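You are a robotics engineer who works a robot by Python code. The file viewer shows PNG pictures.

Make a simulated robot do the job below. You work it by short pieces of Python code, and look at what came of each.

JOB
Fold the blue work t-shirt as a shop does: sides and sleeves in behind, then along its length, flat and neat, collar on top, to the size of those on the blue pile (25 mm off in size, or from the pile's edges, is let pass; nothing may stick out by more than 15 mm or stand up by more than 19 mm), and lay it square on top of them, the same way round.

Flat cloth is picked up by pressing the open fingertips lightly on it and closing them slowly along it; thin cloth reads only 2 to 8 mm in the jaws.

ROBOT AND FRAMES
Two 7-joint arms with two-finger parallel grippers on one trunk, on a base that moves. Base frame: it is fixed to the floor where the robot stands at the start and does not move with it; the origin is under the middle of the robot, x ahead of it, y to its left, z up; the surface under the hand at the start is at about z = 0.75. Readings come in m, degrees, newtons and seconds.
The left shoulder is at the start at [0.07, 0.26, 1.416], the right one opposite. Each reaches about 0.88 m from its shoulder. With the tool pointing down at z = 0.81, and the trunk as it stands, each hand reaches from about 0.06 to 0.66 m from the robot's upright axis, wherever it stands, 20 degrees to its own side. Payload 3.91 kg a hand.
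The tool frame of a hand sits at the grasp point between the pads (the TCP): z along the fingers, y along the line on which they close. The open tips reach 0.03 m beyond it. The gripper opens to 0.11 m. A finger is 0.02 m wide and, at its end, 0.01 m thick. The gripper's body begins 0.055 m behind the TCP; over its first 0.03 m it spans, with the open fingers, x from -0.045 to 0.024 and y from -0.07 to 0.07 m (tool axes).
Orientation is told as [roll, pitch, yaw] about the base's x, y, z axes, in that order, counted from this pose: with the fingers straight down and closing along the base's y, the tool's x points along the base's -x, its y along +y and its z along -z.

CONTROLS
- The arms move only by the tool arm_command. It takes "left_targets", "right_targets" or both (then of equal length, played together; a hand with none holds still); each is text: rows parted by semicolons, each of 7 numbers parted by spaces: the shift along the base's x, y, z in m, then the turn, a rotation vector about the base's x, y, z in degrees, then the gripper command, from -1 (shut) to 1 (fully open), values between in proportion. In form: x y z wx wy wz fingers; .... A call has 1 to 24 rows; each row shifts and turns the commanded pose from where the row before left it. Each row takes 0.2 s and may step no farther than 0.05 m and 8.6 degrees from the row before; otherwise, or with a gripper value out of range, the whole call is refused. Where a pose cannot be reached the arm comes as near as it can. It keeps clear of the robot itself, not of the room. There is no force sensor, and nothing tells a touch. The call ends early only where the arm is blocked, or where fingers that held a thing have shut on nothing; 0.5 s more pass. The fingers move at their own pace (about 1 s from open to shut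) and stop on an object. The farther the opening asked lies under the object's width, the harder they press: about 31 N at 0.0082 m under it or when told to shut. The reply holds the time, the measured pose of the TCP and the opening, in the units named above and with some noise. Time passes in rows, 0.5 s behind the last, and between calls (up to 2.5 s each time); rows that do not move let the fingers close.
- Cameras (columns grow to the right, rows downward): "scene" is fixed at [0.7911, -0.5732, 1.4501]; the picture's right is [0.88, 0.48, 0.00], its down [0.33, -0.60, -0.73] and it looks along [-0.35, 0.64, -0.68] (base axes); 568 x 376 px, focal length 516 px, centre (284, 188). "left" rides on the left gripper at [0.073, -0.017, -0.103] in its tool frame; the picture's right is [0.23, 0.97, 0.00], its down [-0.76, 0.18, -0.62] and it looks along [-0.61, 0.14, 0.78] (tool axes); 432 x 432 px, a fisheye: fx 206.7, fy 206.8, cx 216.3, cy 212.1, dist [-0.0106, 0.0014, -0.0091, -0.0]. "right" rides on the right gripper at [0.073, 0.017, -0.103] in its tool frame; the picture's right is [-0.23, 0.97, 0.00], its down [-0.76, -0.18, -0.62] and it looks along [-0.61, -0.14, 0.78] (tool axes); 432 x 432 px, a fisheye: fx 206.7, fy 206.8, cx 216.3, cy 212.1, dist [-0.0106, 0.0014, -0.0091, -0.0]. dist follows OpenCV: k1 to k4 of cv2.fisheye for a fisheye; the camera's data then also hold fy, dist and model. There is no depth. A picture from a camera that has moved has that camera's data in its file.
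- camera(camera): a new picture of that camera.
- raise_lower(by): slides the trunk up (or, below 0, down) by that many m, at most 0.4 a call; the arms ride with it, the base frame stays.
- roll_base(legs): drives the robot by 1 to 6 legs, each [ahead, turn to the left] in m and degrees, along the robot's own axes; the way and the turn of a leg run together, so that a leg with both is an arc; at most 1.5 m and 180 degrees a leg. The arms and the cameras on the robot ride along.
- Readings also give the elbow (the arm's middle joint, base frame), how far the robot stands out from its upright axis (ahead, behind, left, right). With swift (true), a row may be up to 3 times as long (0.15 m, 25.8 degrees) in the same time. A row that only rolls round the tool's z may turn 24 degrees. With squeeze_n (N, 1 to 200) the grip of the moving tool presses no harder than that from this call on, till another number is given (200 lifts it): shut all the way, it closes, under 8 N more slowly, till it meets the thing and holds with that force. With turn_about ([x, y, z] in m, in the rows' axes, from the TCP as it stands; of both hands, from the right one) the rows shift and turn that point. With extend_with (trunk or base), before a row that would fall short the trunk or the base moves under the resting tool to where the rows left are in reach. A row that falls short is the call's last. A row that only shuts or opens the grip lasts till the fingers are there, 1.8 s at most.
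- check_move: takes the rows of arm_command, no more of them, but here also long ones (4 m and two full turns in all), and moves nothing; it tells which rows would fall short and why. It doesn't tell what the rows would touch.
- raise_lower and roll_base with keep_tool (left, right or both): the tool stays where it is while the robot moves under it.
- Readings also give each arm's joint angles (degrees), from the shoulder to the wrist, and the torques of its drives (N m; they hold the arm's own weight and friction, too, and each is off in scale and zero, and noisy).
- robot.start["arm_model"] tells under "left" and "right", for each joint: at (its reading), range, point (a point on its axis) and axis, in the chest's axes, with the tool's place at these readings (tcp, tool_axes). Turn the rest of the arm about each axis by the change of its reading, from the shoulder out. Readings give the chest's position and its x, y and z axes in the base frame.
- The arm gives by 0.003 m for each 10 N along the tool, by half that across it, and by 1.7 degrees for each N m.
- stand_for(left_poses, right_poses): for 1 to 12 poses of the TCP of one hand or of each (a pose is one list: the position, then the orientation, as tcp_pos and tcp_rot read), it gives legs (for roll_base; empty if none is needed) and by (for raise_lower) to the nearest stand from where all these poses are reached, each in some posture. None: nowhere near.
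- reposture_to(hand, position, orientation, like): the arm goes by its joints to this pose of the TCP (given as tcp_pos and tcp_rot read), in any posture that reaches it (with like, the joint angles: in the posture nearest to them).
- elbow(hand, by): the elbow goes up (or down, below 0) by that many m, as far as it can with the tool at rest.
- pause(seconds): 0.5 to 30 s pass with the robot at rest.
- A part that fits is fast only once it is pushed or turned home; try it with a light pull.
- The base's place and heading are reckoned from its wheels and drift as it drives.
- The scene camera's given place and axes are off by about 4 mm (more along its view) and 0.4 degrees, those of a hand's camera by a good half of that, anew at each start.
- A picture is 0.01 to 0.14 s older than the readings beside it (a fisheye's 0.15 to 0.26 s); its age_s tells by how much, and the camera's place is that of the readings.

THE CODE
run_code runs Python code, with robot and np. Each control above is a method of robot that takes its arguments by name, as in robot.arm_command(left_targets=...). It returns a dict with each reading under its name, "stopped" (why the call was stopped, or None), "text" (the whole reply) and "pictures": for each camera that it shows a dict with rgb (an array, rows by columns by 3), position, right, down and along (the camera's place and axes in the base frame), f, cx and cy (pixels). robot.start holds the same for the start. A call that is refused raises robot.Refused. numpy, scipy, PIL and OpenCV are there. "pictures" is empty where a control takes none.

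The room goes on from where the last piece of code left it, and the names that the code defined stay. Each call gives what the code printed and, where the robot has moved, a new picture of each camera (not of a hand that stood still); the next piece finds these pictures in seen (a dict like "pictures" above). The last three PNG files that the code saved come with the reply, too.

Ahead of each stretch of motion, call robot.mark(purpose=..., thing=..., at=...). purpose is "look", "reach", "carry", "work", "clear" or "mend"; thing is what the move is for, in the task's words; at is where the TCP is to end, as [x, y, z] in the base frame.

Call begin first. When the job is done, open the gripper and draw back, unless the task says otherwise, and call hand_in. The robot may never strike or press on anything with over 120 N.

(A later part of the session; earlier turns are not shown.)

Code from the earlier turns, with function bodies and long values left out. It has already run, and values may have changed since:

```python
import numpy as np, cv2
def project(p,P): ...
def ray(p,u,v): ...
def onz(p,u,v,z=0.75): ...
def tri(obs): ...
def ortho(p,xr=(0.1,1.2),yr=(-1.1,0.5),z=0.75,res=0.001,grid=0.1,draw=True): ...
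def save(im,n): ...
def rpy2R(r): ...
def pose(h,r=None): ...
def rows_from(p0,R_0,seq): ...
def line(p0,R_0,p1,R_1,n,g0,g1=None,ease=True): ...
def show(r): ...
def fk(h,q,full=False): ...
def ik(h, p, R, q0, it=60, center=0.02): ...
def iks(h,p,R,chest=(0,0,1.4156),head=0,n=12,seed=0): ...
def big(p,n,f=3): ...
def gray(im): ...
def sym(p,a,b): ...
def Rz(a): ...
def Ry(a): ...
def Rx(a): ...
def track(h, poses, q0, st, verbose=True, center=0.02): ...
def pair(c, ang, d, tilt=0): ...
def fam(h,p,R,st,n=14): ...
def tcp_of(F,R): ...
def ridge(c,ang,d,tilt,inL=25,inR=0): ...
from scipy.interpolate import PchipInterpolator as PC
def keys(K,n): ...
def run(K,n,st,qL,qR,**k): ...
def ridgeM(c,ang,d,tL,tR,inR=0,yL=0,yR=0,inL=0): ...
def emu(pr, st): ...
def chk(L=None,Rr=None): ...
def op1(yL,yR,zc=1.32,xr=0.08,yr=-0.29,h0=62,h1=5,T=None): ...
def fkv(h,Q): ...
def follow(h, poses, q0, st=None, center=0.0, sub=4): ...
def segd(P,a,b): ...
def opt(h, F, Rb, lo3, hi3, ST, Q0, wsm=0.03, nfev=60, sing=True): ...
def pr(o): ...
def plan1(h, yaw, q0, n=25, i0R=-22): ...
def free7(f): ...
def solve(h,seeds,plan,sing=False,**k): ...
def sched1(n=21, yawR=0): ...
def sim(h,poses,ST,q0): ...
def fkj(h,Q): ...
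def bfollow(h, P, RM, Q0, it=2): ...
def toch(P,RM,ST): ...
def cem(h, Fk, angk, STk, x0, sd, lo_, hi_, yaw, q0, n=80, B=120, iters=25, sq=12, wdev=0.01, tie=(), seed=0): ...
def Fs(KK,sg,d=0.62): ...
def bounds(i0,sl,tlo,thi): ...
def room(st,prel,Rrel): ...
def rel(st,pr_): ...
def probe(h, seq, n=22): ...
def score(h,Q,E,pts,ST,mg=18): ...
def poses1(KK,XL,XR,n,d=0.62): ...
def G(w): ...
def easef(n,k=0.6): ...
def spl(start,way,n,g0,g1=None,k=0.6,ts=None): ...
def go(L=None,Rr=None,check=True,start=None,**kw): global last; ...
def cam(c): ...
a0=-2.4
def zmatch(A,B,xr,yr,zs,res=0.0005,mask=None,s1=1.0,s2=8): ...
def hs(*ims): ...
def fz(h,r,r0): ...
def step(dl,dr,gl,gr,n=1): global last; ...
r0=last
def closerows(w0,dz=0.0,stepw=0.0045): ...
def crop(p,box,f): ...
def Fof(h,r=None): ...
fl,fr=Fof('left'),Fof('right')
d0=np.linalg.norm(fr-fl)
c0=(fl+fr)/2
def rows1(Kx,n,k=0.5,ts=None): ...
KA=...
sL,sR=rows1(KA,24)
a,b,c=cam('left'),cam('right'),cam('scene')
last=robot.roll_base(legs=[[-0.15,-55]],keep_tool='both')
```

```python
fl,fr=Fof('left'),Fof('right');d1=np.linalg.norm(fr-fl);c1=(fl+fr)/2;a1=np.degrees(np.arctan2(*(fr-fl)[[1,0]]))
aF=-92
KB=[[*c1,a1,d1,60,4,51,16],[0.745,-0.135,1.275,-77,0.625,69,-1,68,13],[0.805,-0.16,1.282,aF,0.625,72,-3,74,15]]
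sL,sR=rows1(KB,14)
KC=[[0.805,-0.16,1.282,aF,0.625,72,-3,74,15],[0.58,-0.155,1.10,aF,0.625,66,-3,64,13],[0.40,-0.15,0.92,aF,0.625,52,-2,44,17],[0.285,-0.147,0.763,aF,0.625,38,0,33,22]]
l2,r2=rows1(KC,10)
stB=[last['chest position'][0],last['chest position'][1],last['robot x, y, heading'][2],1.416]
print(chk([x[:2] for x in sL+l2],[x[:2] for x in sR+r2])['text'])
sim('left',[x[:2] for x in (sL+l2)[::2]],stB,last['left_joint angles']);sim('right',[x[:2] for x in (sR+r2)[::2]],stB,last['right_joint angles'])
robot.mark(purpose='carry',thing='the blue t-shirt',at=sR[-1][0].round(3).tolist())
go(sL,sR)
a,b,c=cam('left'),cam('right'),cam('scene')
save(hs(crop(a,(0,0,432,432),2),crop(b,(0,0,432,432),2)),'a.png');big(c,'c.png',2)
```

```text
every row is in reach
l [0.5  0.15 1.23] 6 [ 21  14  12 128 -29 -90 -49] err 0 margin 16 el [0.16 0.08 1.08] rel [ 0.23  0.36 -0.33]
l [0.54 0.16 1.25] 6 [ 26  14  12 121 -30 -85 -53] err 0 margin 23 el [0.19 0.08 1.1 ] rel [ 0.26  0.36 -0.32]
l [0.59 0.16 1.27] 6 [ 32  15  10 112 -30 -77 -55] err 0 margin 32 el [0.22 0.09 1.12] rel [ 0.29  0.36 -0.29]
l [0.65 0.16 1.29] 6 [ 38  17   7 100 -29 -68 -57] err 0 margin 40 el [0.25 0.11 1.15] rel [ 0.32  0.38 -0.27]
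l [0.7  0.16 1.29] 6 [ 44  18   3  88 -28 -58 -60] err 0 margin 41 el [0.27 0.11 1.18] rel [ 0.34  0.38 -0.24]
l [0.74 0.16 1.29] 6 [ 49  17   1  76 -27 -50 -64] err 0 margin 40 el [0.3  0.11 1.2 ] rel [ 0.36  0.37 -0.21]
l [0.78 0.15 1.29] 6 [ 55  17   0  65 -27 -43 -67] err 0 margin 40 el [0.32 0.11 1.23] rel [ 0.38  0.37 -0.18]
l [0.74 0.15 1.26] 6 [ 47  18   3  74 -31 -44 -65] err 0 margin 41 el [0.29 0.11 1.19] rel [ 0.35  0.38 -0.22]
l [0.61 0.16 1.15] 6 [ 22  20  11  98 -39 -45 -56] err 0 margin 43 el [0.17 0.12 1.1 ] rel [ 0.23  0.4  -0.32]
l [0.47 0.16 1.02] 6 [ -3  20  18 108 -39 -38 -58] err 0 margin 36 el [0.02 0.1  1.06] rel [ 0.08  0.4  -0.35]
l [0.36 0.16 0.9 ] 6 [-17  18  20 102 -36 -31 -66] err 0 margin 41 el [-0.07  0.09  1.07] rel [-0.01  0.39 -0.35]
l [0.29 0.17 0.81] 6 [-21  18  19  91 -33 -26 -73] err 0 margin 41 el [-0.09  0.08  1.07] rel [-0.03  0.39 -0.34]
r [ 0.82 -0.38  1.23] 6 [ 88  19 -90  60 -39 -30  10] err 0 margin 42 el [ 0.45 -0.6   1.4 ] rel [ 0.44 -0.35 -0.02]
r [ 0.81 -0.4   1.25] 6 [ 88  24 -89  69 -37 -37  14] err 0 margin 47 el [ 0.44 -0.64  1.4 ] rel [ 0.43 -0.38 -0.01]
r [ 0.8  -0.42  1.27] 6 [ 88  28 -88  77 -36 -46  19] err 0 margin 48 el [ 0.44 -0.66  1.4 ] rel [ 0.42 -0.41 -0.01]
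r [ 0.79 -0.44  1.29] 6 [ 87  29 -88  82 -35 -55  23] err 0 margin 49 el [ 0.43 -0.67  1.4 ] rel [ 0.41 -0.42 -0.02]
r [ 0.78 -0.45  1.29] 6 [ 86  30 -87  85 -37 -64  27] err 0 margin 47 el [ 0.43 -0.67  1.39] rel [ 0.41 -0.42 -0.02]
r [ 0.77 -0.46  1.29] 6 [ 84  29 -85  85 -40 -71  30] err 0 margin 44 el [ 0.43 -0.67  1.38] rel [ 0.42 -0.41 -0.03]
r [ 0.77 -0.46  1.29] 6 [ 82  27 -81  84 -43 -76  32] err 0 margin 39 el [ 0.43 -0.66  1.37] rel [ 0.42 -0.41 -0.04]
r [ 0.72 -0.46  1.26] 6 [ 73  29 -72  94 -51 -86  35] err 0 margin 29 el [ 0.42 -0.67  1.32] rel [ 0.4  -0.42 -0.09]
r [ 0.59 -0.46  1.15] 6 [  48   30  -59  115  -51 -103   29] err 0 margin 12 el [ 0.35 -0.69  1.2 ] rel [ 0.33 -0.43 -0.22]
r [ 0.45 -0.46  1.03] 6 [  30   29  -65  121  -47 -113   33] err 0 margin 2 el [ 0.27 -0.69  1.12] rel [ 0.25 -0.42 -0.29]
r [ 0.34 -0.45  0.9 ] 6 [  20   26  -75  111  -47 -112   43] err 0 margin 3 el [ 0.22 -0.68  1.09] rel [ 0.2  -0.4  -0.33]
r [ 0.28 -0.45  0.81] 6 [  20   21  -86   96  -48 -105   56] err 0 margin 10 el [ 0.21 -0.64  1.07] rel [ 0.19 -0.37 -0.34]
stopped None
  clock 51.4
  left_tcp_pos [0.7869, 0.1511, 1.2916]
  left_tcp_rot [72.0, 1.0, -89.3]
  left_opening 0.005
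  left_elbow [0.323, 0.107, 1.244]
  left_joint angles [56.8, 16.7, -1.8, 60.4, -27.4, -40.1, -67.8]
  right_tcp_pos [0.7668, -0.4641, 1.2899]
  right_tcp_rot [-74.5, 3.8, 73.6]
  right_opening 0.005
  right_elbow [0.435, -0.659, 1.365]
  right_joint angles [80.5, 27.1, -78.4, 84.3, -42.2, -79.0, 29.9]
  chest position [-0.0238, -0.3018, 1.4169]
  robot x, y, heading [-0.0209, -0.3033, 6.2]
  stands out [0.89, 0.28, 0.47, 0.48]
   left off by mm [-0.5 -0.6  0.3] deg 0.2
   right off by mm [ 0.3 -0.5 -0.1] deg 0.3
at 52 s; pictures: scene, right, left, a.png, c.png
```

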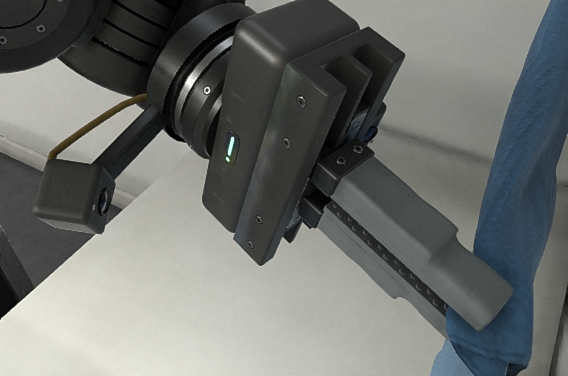

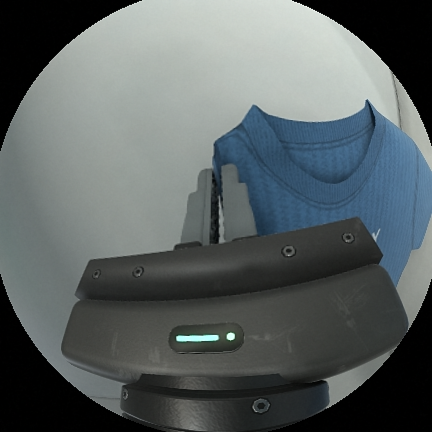

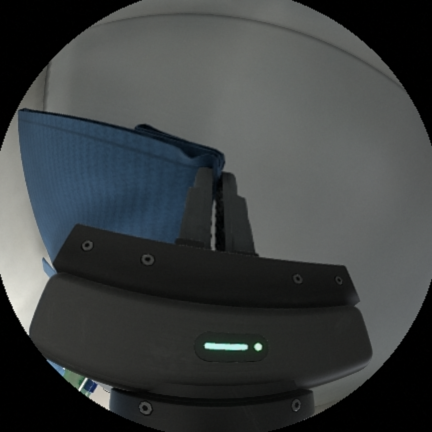

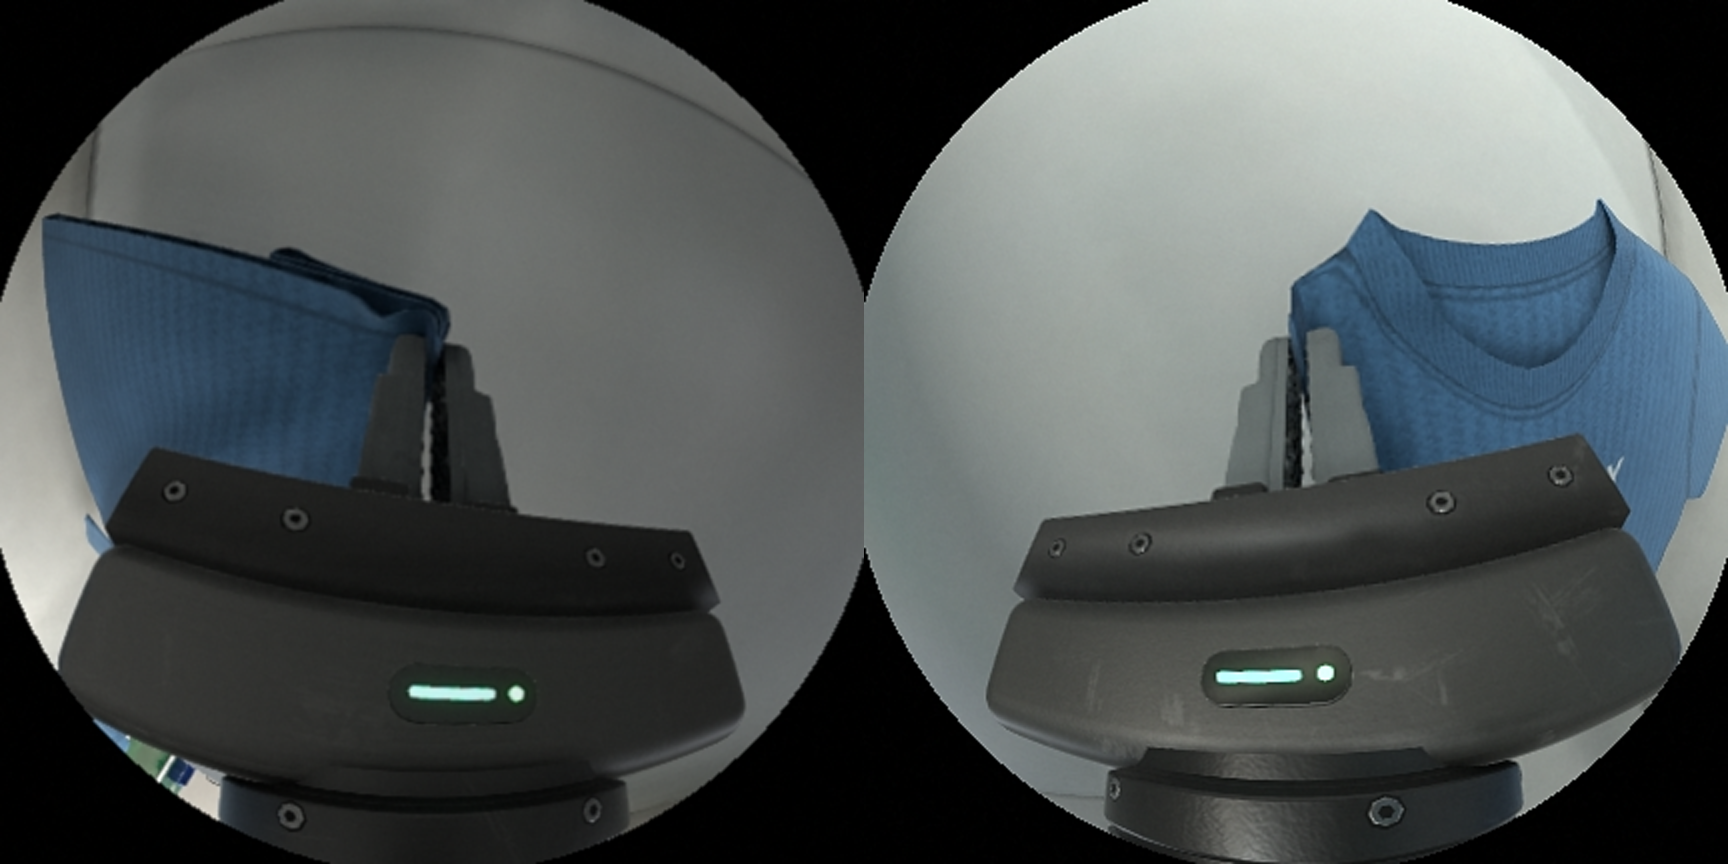

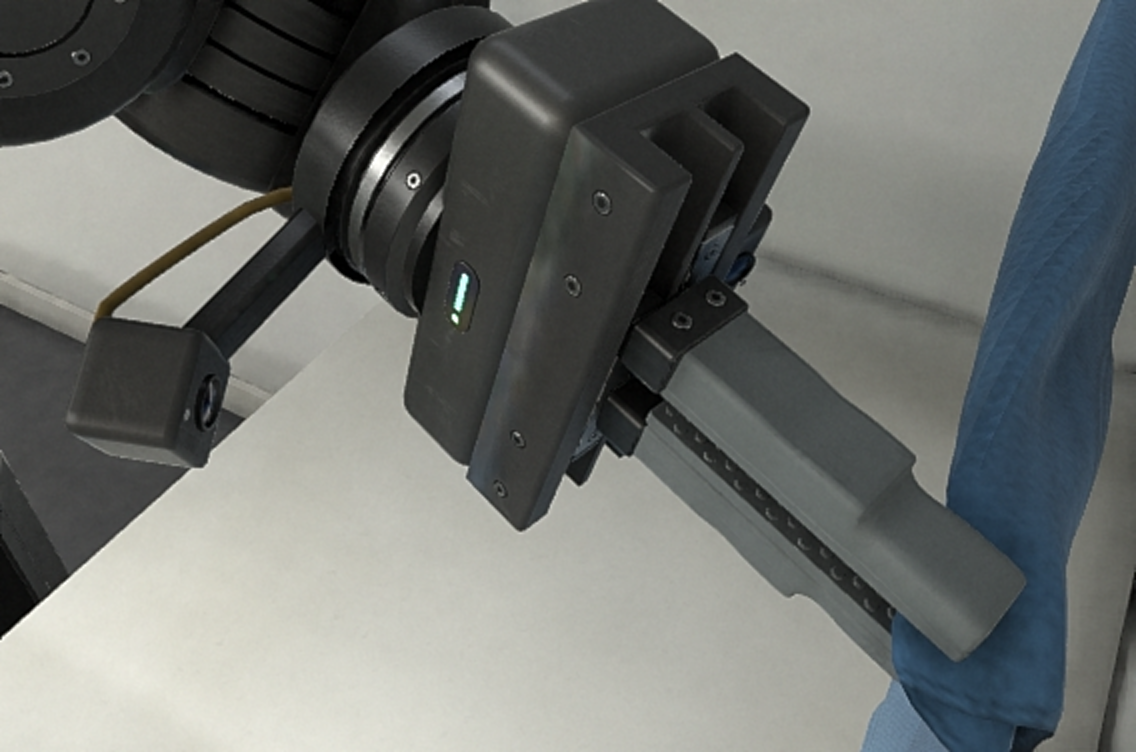

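```python
d=ray(a,43.5,258);o=a['position'];print('sleeve',[(o+d*(y-o[1])/d[1]).round(3) for y in (-0.25,-0.3,-0.37)])
Z0=0.753
def kc(x,h,d,tl,il,tr,ir): return [x,-0.16+(0.805-x)*0.025,Z0+h,aF,d,tl,il,tr,ir]
fl,fr=Fof('left'),Fof('right');c1=(fl+fr)/2
KC=np.array([[*c1,aF,0.625,72,-3,74,15],kc(0.79,0.49,0.625,71,-3,72,15),kc(0.73,0.45,0.625,70,-3,68,14),kc(0.662,0.40,0.626,68,-3,62,14),kc(0.575,0.33,0.626,64,-3,52,14),kc(0.488,0.25,0.627,58,-2,42,15),
    kc(0.395,0.15,0.627,50,-2,33,17),kc(0.328,0.07,0.628,43,-1,31,20),kc(0.285,0.014,0.628,40,0,34,22)])
ts=np.r_[0,np.cumsum(np.linalg.norm(np.diff(KC[:,:3],axis=0),axis=1))]
sL,sR=rows1(KC,24,k=0.6,ts=ts)
sim('right',[x[:2] for x in sR[1::3]],stB,last['right_joint angles'])
robot.mark(purpose='work',thing='lay the blue t-shirt face down with its first side folded in',at=sR[-1][0].round(3).tolist())
go(sL,sR)
a,b,c=cam('left'),cam('right'),cam('scene')
save(hs(crop(a,(0,0,432,432),2),crop(b,(0,0,432,432),2)),'a.png');big(c,'c.png',3)
```

```text
sleeve [array([ 0.808, -0.25 ,  0.833]), array([ 0.822, -0.3  ,  0.783]), array([ 0.84 , -0.37 ,  0.713])]
r [ 0.76 -0.46  1.26] 6 [ 78  27 -80  85 -42 -80  31] err 0 margin 35 el [ 0.43 -0.66  1.35] rel [ 0.41 -0.41 -0.07]
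r [ 0.69 -0.46  1.22] 6 [ 64  28 -64  97 -51 -90  29] err 0 margin 25 el [ 0.4  -0.67  1.28] rel [ 0.39 -0.42 -0.14]
r [ 0.61 -0.46  1.16] 6 [  43   25  -44  110  -53 -101   16] err 0 margin 14 el [ 0.34 -0.66  1.17] rel [ 0.33 -0.4  -0.24]
r [ 0.53 -0.46  1.09] 6 [  26   21  -37  119  -48 -107    5] err 0 margin 8 el [ 0.27 -0.65  1.1 ] rel [ 0.25 -0.38 -0.31]
r [ 0.44 -0.46  1.01] 6 [  15   21  -40  120  -46 -110    8] err 0 margin 5 el [ 0.2  -0.66  1.08] rel [ 0.19 -0.38 -0.34]
r [ 0.37 -0.45  0.93] 6 [  11   23  -50  115  -49 -108   21] err 0 margin 7 el [ 0.17 -0.67  1.07] rel [ 0.16 -0.39 -0.35]
r [ 0.31 -0.45  0.86] 6 [  13   23  -67  104  -53 -106   42] err 0 margin 9 el [ 0.18 -0.66  1.07] rel [ 0.16 -0.38 -0.35]
r [ 0.27 -0.45  0.8 ] 6 [  18   19  -85   92  -54 -104   60] err 0 margin 11 el [ 0.2  -0.64  1.07] rel [ 0.19 -0.36 -0.35]
NOT RUN: right hand would fall short: row 14, 17, 18, 19, 20, 21, 22, 23, 24 (row 14: joint 3, 5 at its end (1 is at the shoulder); short by 0.03 m and 2.0 degrees; another posture of the arm reaches the last pose; with extend_with the robot looks for a place from which the rows are in reach)
at 52 s; pictures: scene, a.png, c.png
```

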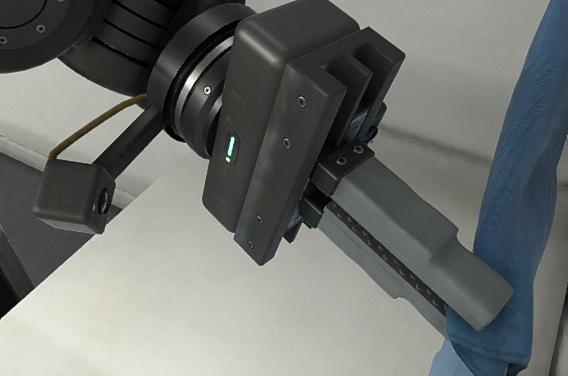

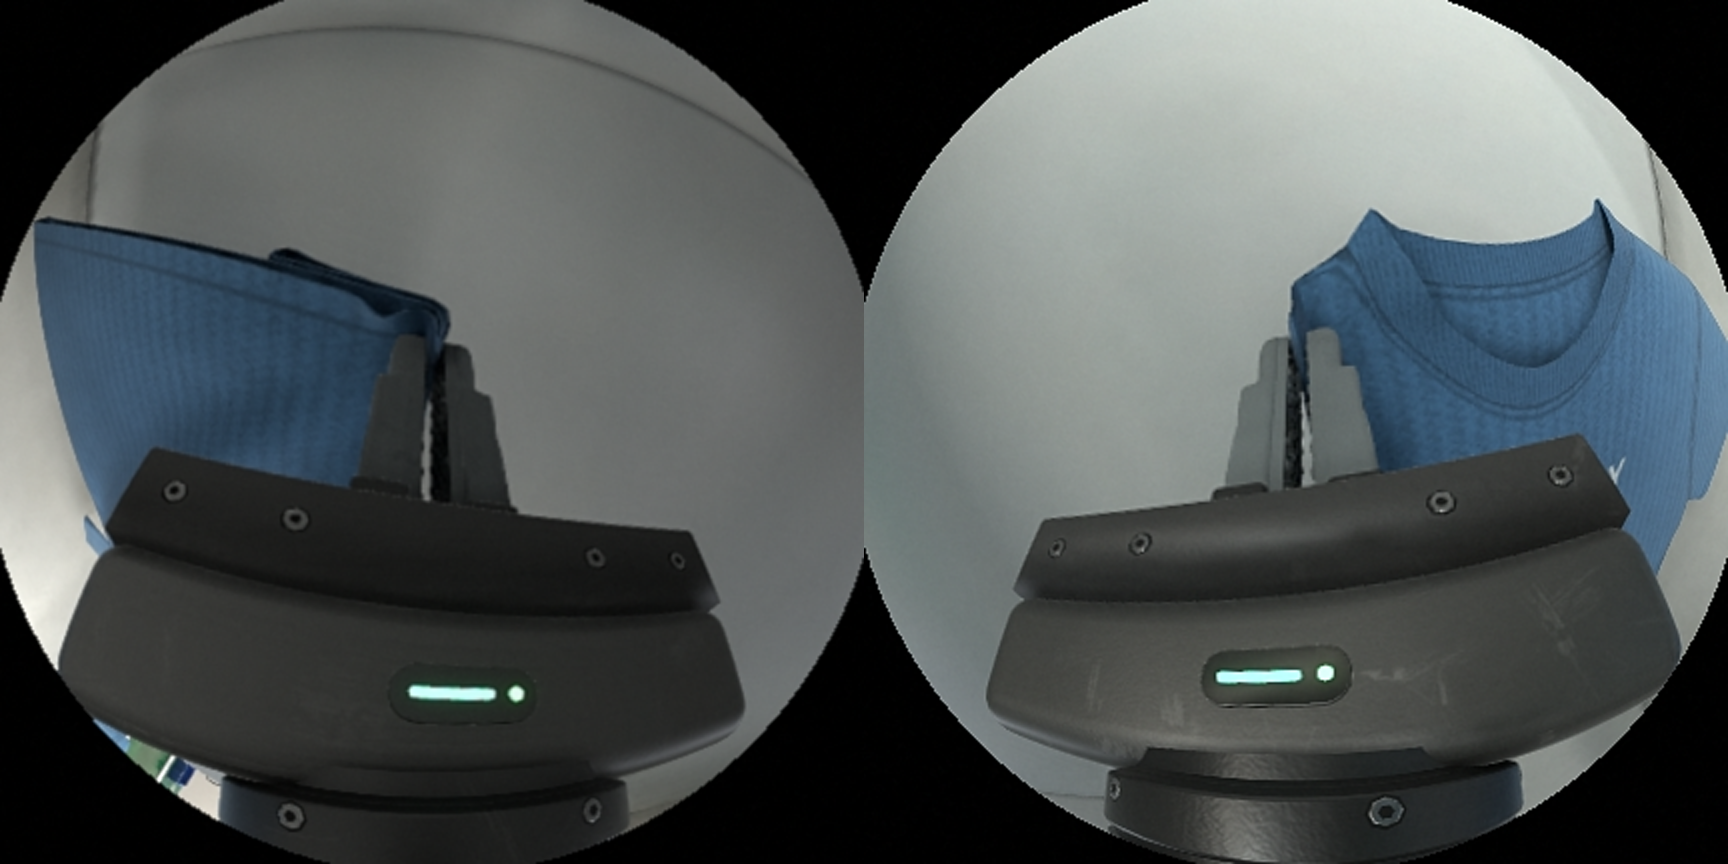

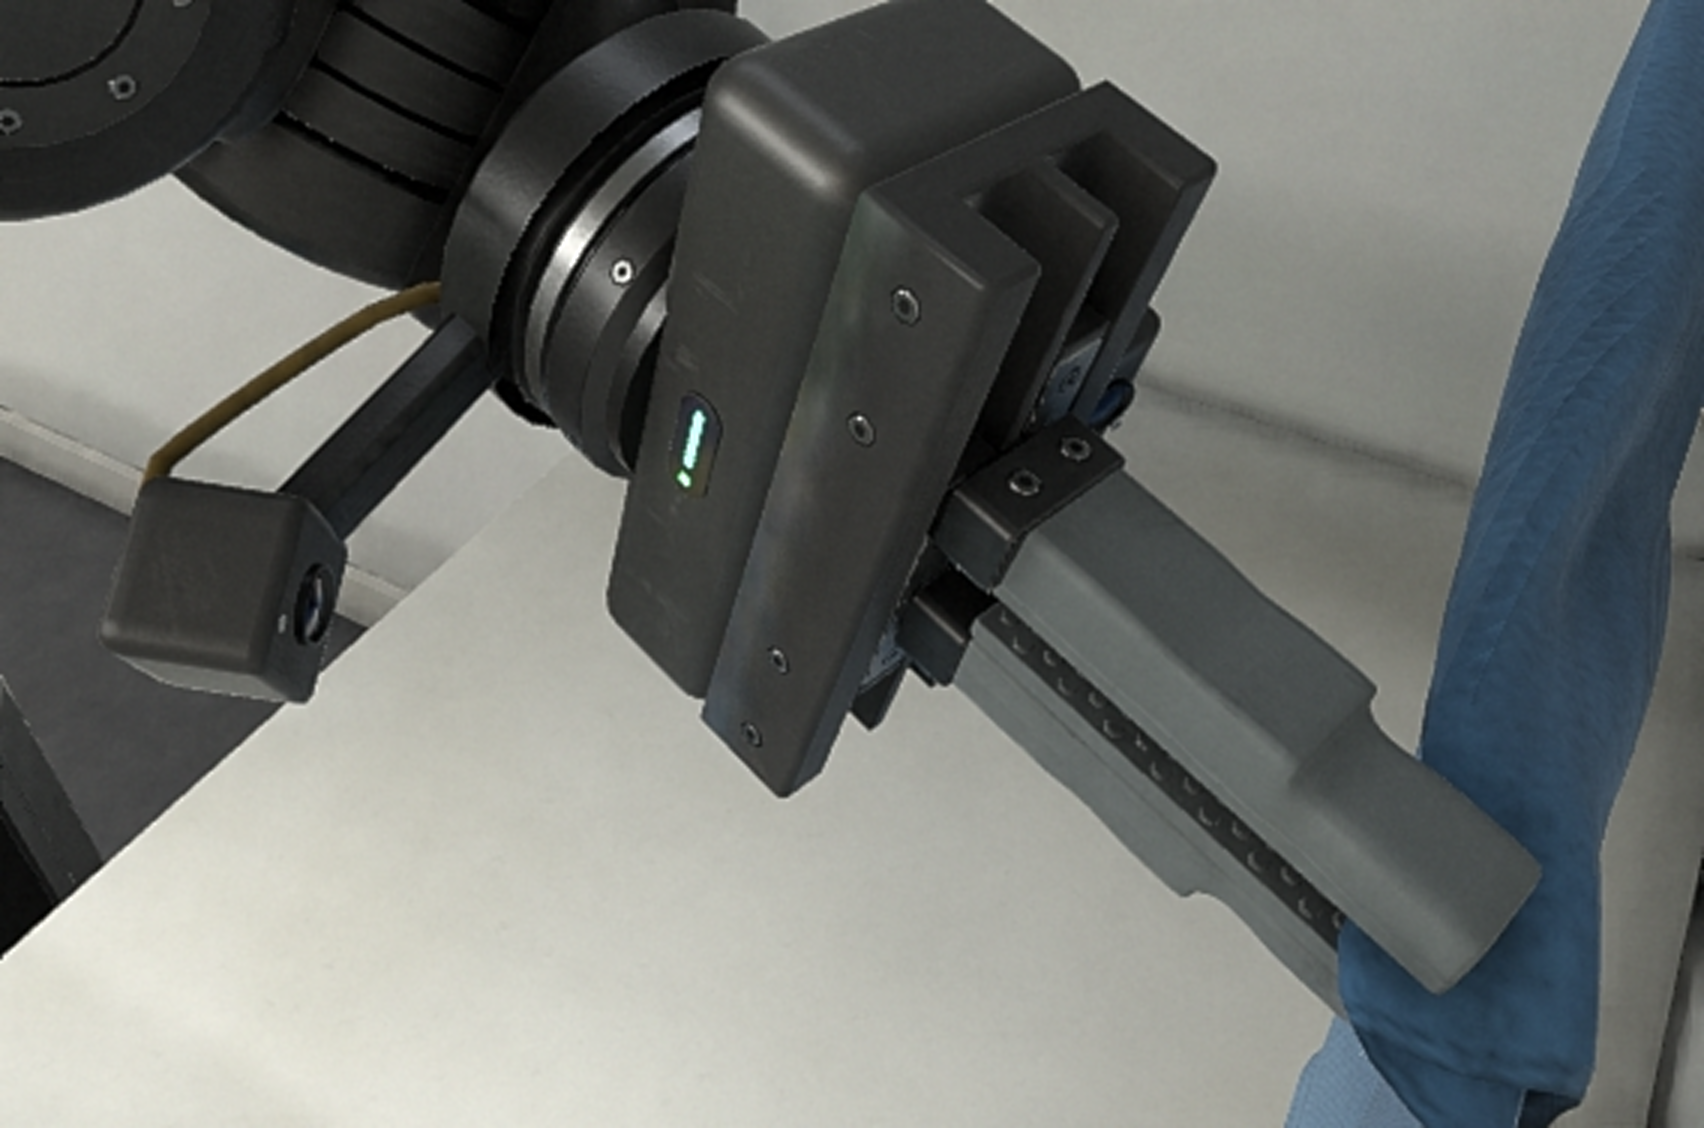

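```python
cands={'a':([74,74,74,72,68,58,44,36,34],[15,15,14,14,13,14,17,20,22]),'b':([74,75,76,76,74,66,52,40,34],[15,14,12,10,8,8,12,18,22]),'c':([74,72,70,66,60,50,38,32,32],[15,13,10,8,6,6,10,16,20]),
       'd':([74,76,78,78,78,72,60,46,36],[15,15,15,15,15,15,17,20,22]),'e':([74,74,72,68,60,48,32,26,30],[15,18,20,22,24,24,24,24,24])}
for k_,(tr,ir) in cands.items():
    K=KC.copy();K[:,7]=tr;K[:,8]=ir
    sL,sR=rows1(K,24,k=0.6,ts=ts)
    o=follow('right',[x[:2] for x in sR],last['right_joint angles'],stB)
    j=int(np.argmin([q[0][5] for q in o]))
    print(k_,chk([x[:2] for x in sL],[x[:2] for x in sR])['text'][:150],o[j][0].round(),o[-1][0].round())
```

```text
a every row is in reach [  42.   32.  -89.  119.  -32. -112.   39.] [  24.   20. -101.   92.  -26. -101.   47.]
b every row is in reach [  58.   28. -117.  119.  -29. -112.   59.] [  25.   20. -105.   93.  -16. -101.   41.]
c every row is in reach [  21.   28.  -80.  107.  -41. -101.   42.] [ 22.  21. -95.  93. -40. -99.  55.]
d every row is in reach [  76.   22. -133.  114.    0. -114.   45.] [  29.   18. -117.   93.    4. -101.   31.]
e right hand would fall short: row 8, 9, 10, 11, 12, 13, 14, 15, 16, 17, 18, 19, 20 (row 8: the arm would meet the robot's body; short by 0.018 m and 1. [  50.   28.  -75.  112.  -23. -114.   15.] [  25.   21. -105.   93.    2. -101.   22.]
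at 52 s; pictures: scene
```

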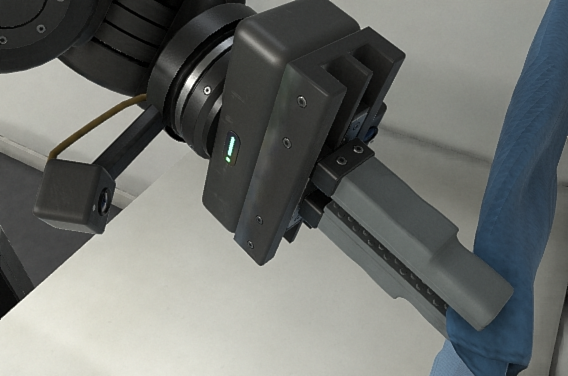

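```python
K=KC.copy();K[:,7]=[74,72,70,66,60,50,38,33,34];K[:,8]=[15,13,10,8,7,8,12,18,22]
sL,sR=rows1(K,24,k=0.6,ts=ts)
o=follow('right',[x[:2] for x in sR],last['right_joint angles'],stB);print(min(q[0][5] for q in o))
robot.mark(purpose='work',thing='lay the blue t-shirt face down with its first side folded in',at=sR[-1][0].round(3).tolist())
go(sL,sR)
def look3(f=2):
    a,b,c=cam('left'),cam('right'),cam('scene')
    save(hs(crop(a,(0,0,432,432),f),crop(b,(0,0,432,432),f)),'a.png');big(c,'c.png',3);return a,b,c
a,b,c=look3()
```

```text
-103.35788183530914
stopped None
  clock 57.7
  left_tcp_pos [0.277, 0.1675, 0.7899]
  left_tcp_rot [40.0, -0.1, -91.8]
  left_opening 0.0046
  left_elbow [-0.1, 0.085, 1.075]
  left_joint angles [-21.5, 19.2, 16.1, 86.1, -31.0, -21.7, -74.3]
  right_tcp_pos [0.2586, -0.4495, 0.7906]
  right_tcp_rot [-36.0, 18.4, 75.5]
  right_opening 0.005
  right_elbow [0.216, -0.6339, 1.073]
  right_joint angles [21.5, 19.3, -94.7, 91.3, -39.4, -102.3, 55.1]
  chest position [-0.024, -0.3017, 1.4159]
  robot x, y, heading [-0.0208, -0.3033, 6.2]
  stands out [0.38, 0.28, 0.54, 0.42]
   left off by mm [ 0.3  0.  -0.1] deg 0.2
   right off by mm [-0.3 -0.5  0.5] deg 0.4
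at 58 s; pictures: scene, right, left, a.png, c.png
```

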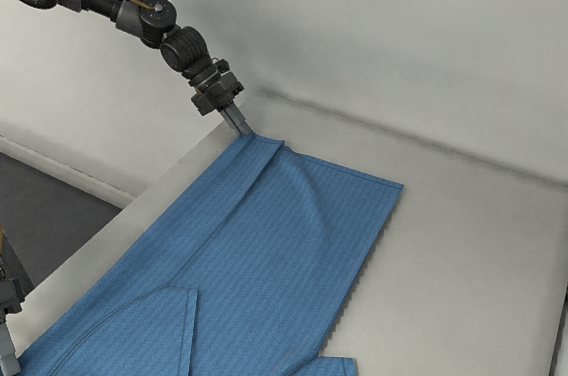

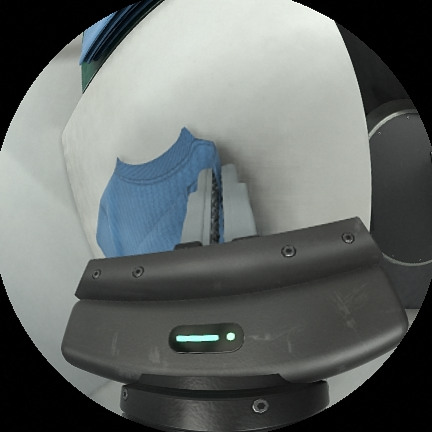

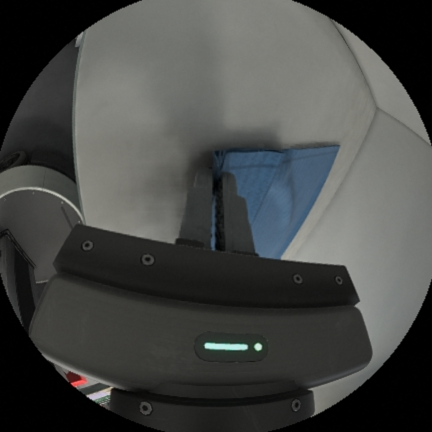

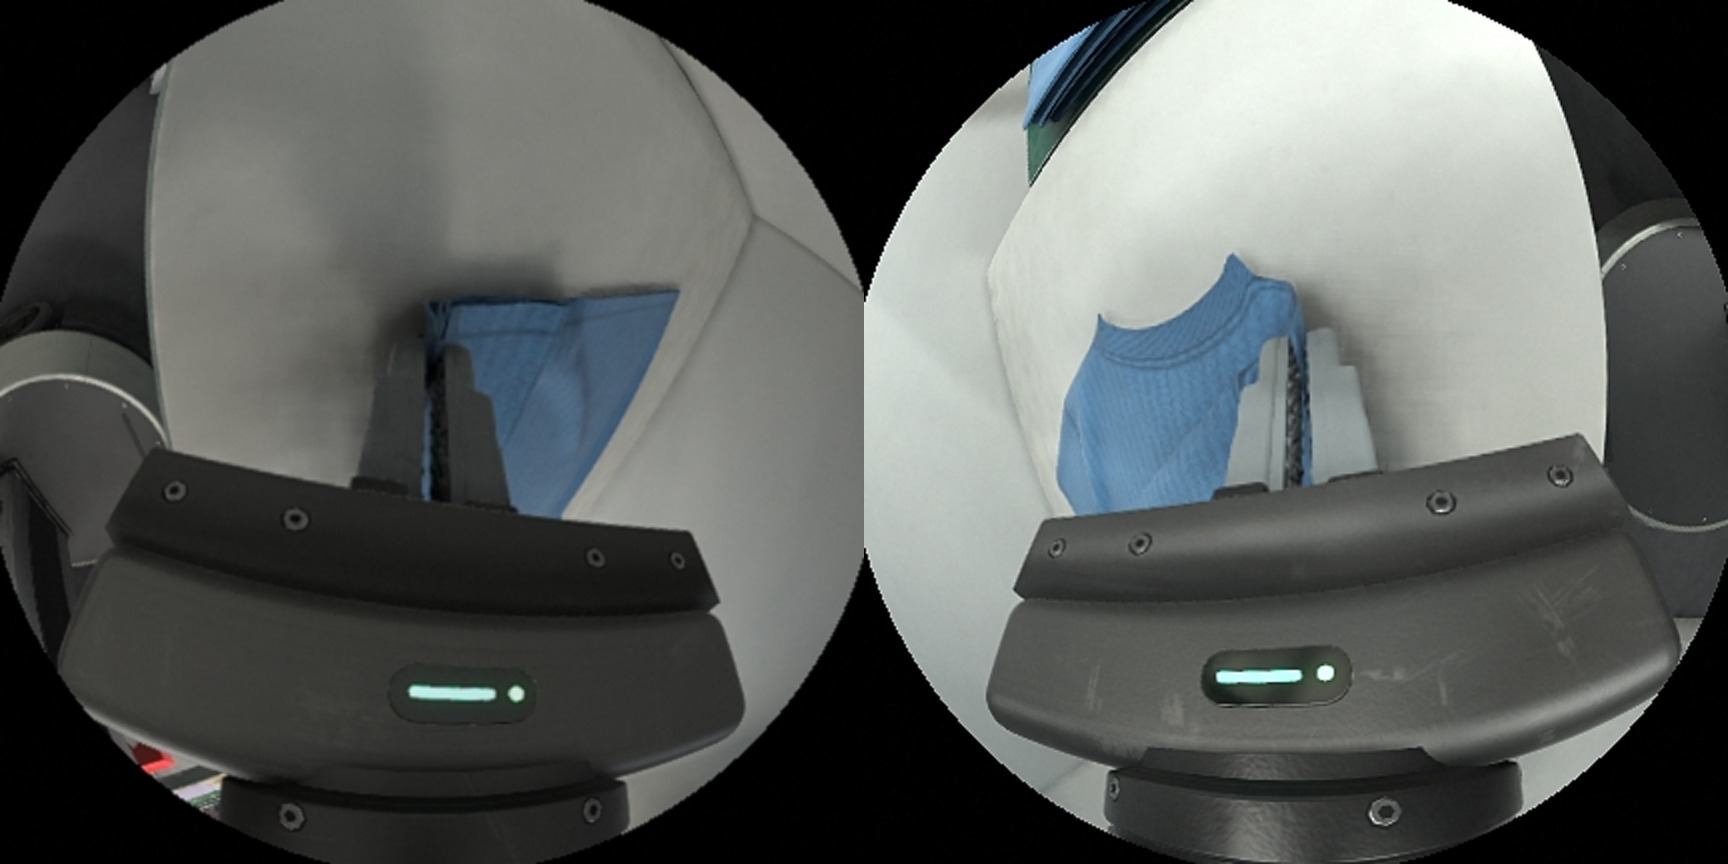

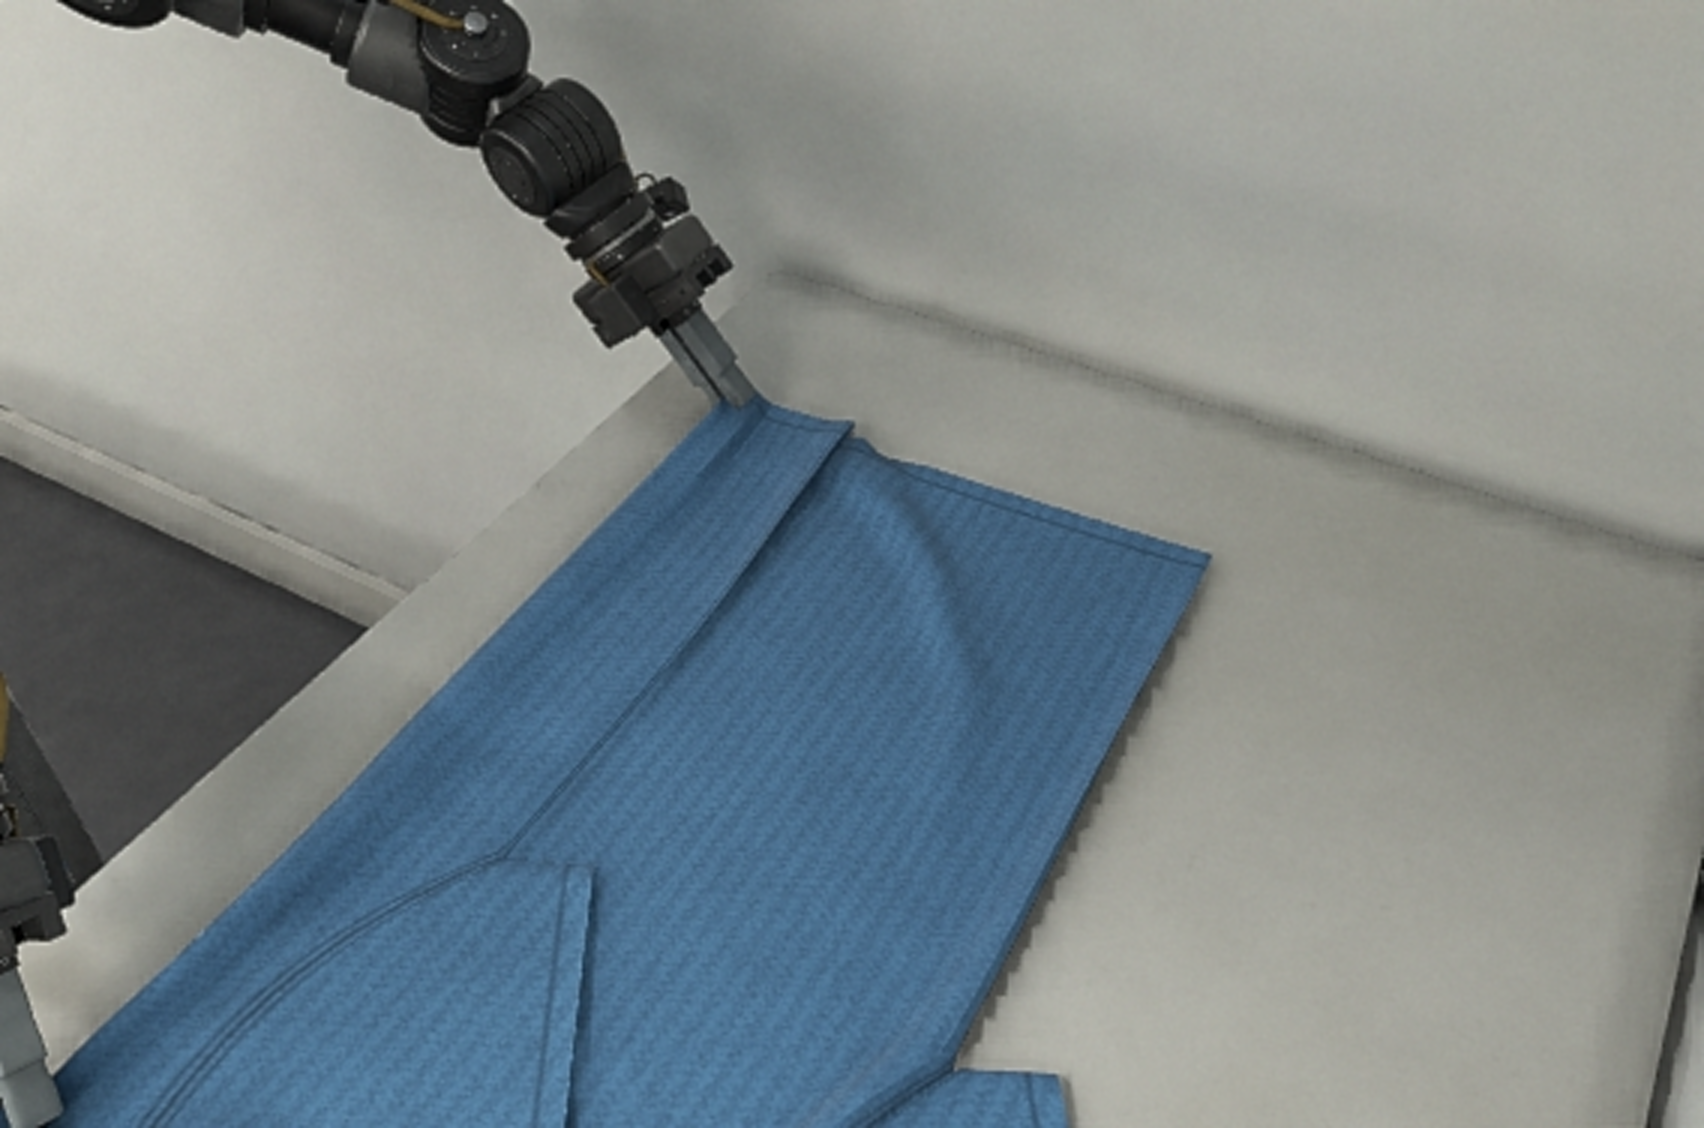

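```python
save(ortho(c,xr=(0.15,0.9),yr=(-0.5,0.3),z=0.756,res=0.0007,grid=0.05),'o.png')
def release(h,w,back,up,n2):
    p,R=pose(h);ya=R.apply([0,1,0]);ya=ya*np.sign(ya[2]);w0=last[h+'_opening']
    p1=p+ya*(w-w0)/2*0.8
    return [((p+p1)/2,R,G(w)),(p1,R,G(w)),(p1,R,G(w))],(p1,R)
aR=-92
RLv=Rz(aR);RRv=Rz(aR)*Rz(180)
l0,ls=release('left',0.022,0,0,0);r0_,rs=release('right',0.022,0,0,0)
sL=l0+spl(ls,[(ls[0]+[-0.022,0,0.008],ls[1]),(ls[0]+[-0.040,0,0.030],ls[1]),(ls[0]+[-0.02,0,0.085],Rz(aR)*Rx(28)),(np.array([0.40,0.16,0.91]),Rz(aR)*Rx(15))],17,G(0.022),G(0.045),ts=[0,1,2,3,4.5])
sR=r0_+spl(rs,[(rs[0]+[-0.022,0.002,0.008],rs[1]),(rs[0]+[-0.038,0.006,0.030],rs[1]),(rs[0]+[-0.015,0.012,0.075],Rz(aR)*Rx(20)*Ry(-14)*Rz(180)),(np.array([0.42,-0.40,0.90]),Rz(aR)*Rx(8)*Rz(180))],17,G(0.022),G(0.045),ts=[0,1,2,3,4.5])
sim('left',[x[:2] for x in sL[3::4]],stB,last['left_joint angles']);sim('right',[x[:2] for x in sR[3::2]],stB,last['right_joint angles'])
robot.mark(purpose='clear',thing='the first side fold of the blue t-shirt',at=sR[-1][0].round(3).tolist())
go(sL,sR)
a,b,c=cam('left'),cam('right'),cam('scene');big(c,'c.png',3)
save(ortho(c,xr=(0.15,0.9),yr=(-0.5,0.3),z=0.756,res=0.0007,grid=0.05),'o2.png')
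```

```text
l [0.28 0.17 0.79] 6 [-22  19  16  87 -31 -22 -74] err 0 margin 42 el [-0.1   0.09  1.08] rel [-0.03  0.39 -0.34]
l [0.26 0.17 0.8 ] 6 [-25  19  18  91 -32 -22 -72] err 0 margin 41 el [-0.12  0.09  1.08] rel [-0.06  0.39 -0.33]
l [0.25 0.17 0.85] 6 [-29  22  20 102 -38 -31 -63] err 0 margin 37 el [-0.14  0.1   1.1 ] rel [-0.07  0.41 -0.32]
l [0.31 0.17 0.9 ] 6 [-10  32  13 105 -72 -50 -25] err 0 margin 12 el [-0.03  0.17  1.1 ] rel [ 0.04  0.47 -0.32]
l [0.4  0.16 0.91] 6 [ 13  34  -3  88 -83 -54 -13] err 0 margin 1 el [0.1  0.19 1.12] rel [ 0.17  0.47 -0.3 ]
r [ 0.26 -0.45  0.79] 6 [  21   20  -94   92  -40 -103   54] err 0 margin 12 el [ 0.21 -0.64  1.07] rel [ 0.2  -0.36 -0.34]
r [ 0.25 -0.45  0.8 ] 6 [  20   20  -94   93  -39 -104   54] err 0 margin 11 el [ 0.21 -0.64  1.07] rel [ 0.2  -0.36 -0.34]
r [ 0.24 -0.45  0.8 ] 6 [  19   20  -93   95  -39 -106   54] err 0 margin 9 el [ 0.2  -0.64  1.07] rel [ 0.19 -0.36 -0.35]
r [ 0.23 -0.44  0.82] 6 [  17   20  -92   98  -39 -110   52] err 0 margin 5 el [ 0.19 -0.64  1.07] rel [ 0.18 -0.36 -0.35]
r [ 0.23 -0.44  0.84] 6 [  13   23  -83  106  -38 -110   43] err 0 margin 5 el [ 0.17 -0.66  1.07] rel [ 0.16 -0.38 -0.35]
r [ 0.25 -0.44  0.87] 6 [   4   25  -61  116  -32 -103   15] err 0 margin 12 el [ 0.12 -0.68  1.06] rel [ 0.11 -0.4  -0.35]
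r [ 0.3  -0.43  0.89] 6 [  -4   17  -39  115  -25 -100  -15] err 0 margin 15 el [ 0.08 -0.65  1.05] rel [ 0.07 -0.35 -0.37]
r [ 0.37 -0.41  0.9 ] 6 [ -2   6 -23 109 -23 -99 -36] err 0 margin 16 el [ 0.09 -0.57  1.04] rel [ 0.08 -0.28 -0.38]
r [ 0.42 -0.4   0.9 ] 6 [  3  -1 -15 102 -22 -98 -45] err 0 margin 17 el [ 0.12 -0.53  1.04] rel [ 0.12 -0.25 -0.38]
stopped None
  clock 62.8
  left_tcp_pos [0.3994, 0.16, 0.9105]
  left_tcp_rot [15.2, 0.0, -92.1]
  left_opening 0.0436
  left_elbow [0.098, 0.224, 1.151]
  left_joint angles [16.5, 42.5, -18.1, 90.1, -74.1, -45.3, -6.5]
  right_tcp_pos [0.4197, -0.3996, 0.8996]
  right_tcp_rot [-7.7, 0.0, 87.8]
  right_opening 0.0439
  right_elbow [0.123, -0.534, 1.04]
  right_joint angles [3.1, -0.8, -14.8, 101.7, -21.3, -98.3, -45.7]
  chest position [-0.0244, -0.3017, 1.4159]
  robot x, y, heading [-0.0209, -0.3033, 6.2]
  stands out [0.52, 0.28, 0.59, 0.32]
   left off by mm [-0.6  0.   0.5] deg 0.2
   right off by mm [-0.3  0.4 -0.4] deg 0.4
at 63 s; pictures: scene, right, left, o.png, c.png, o2.png
```

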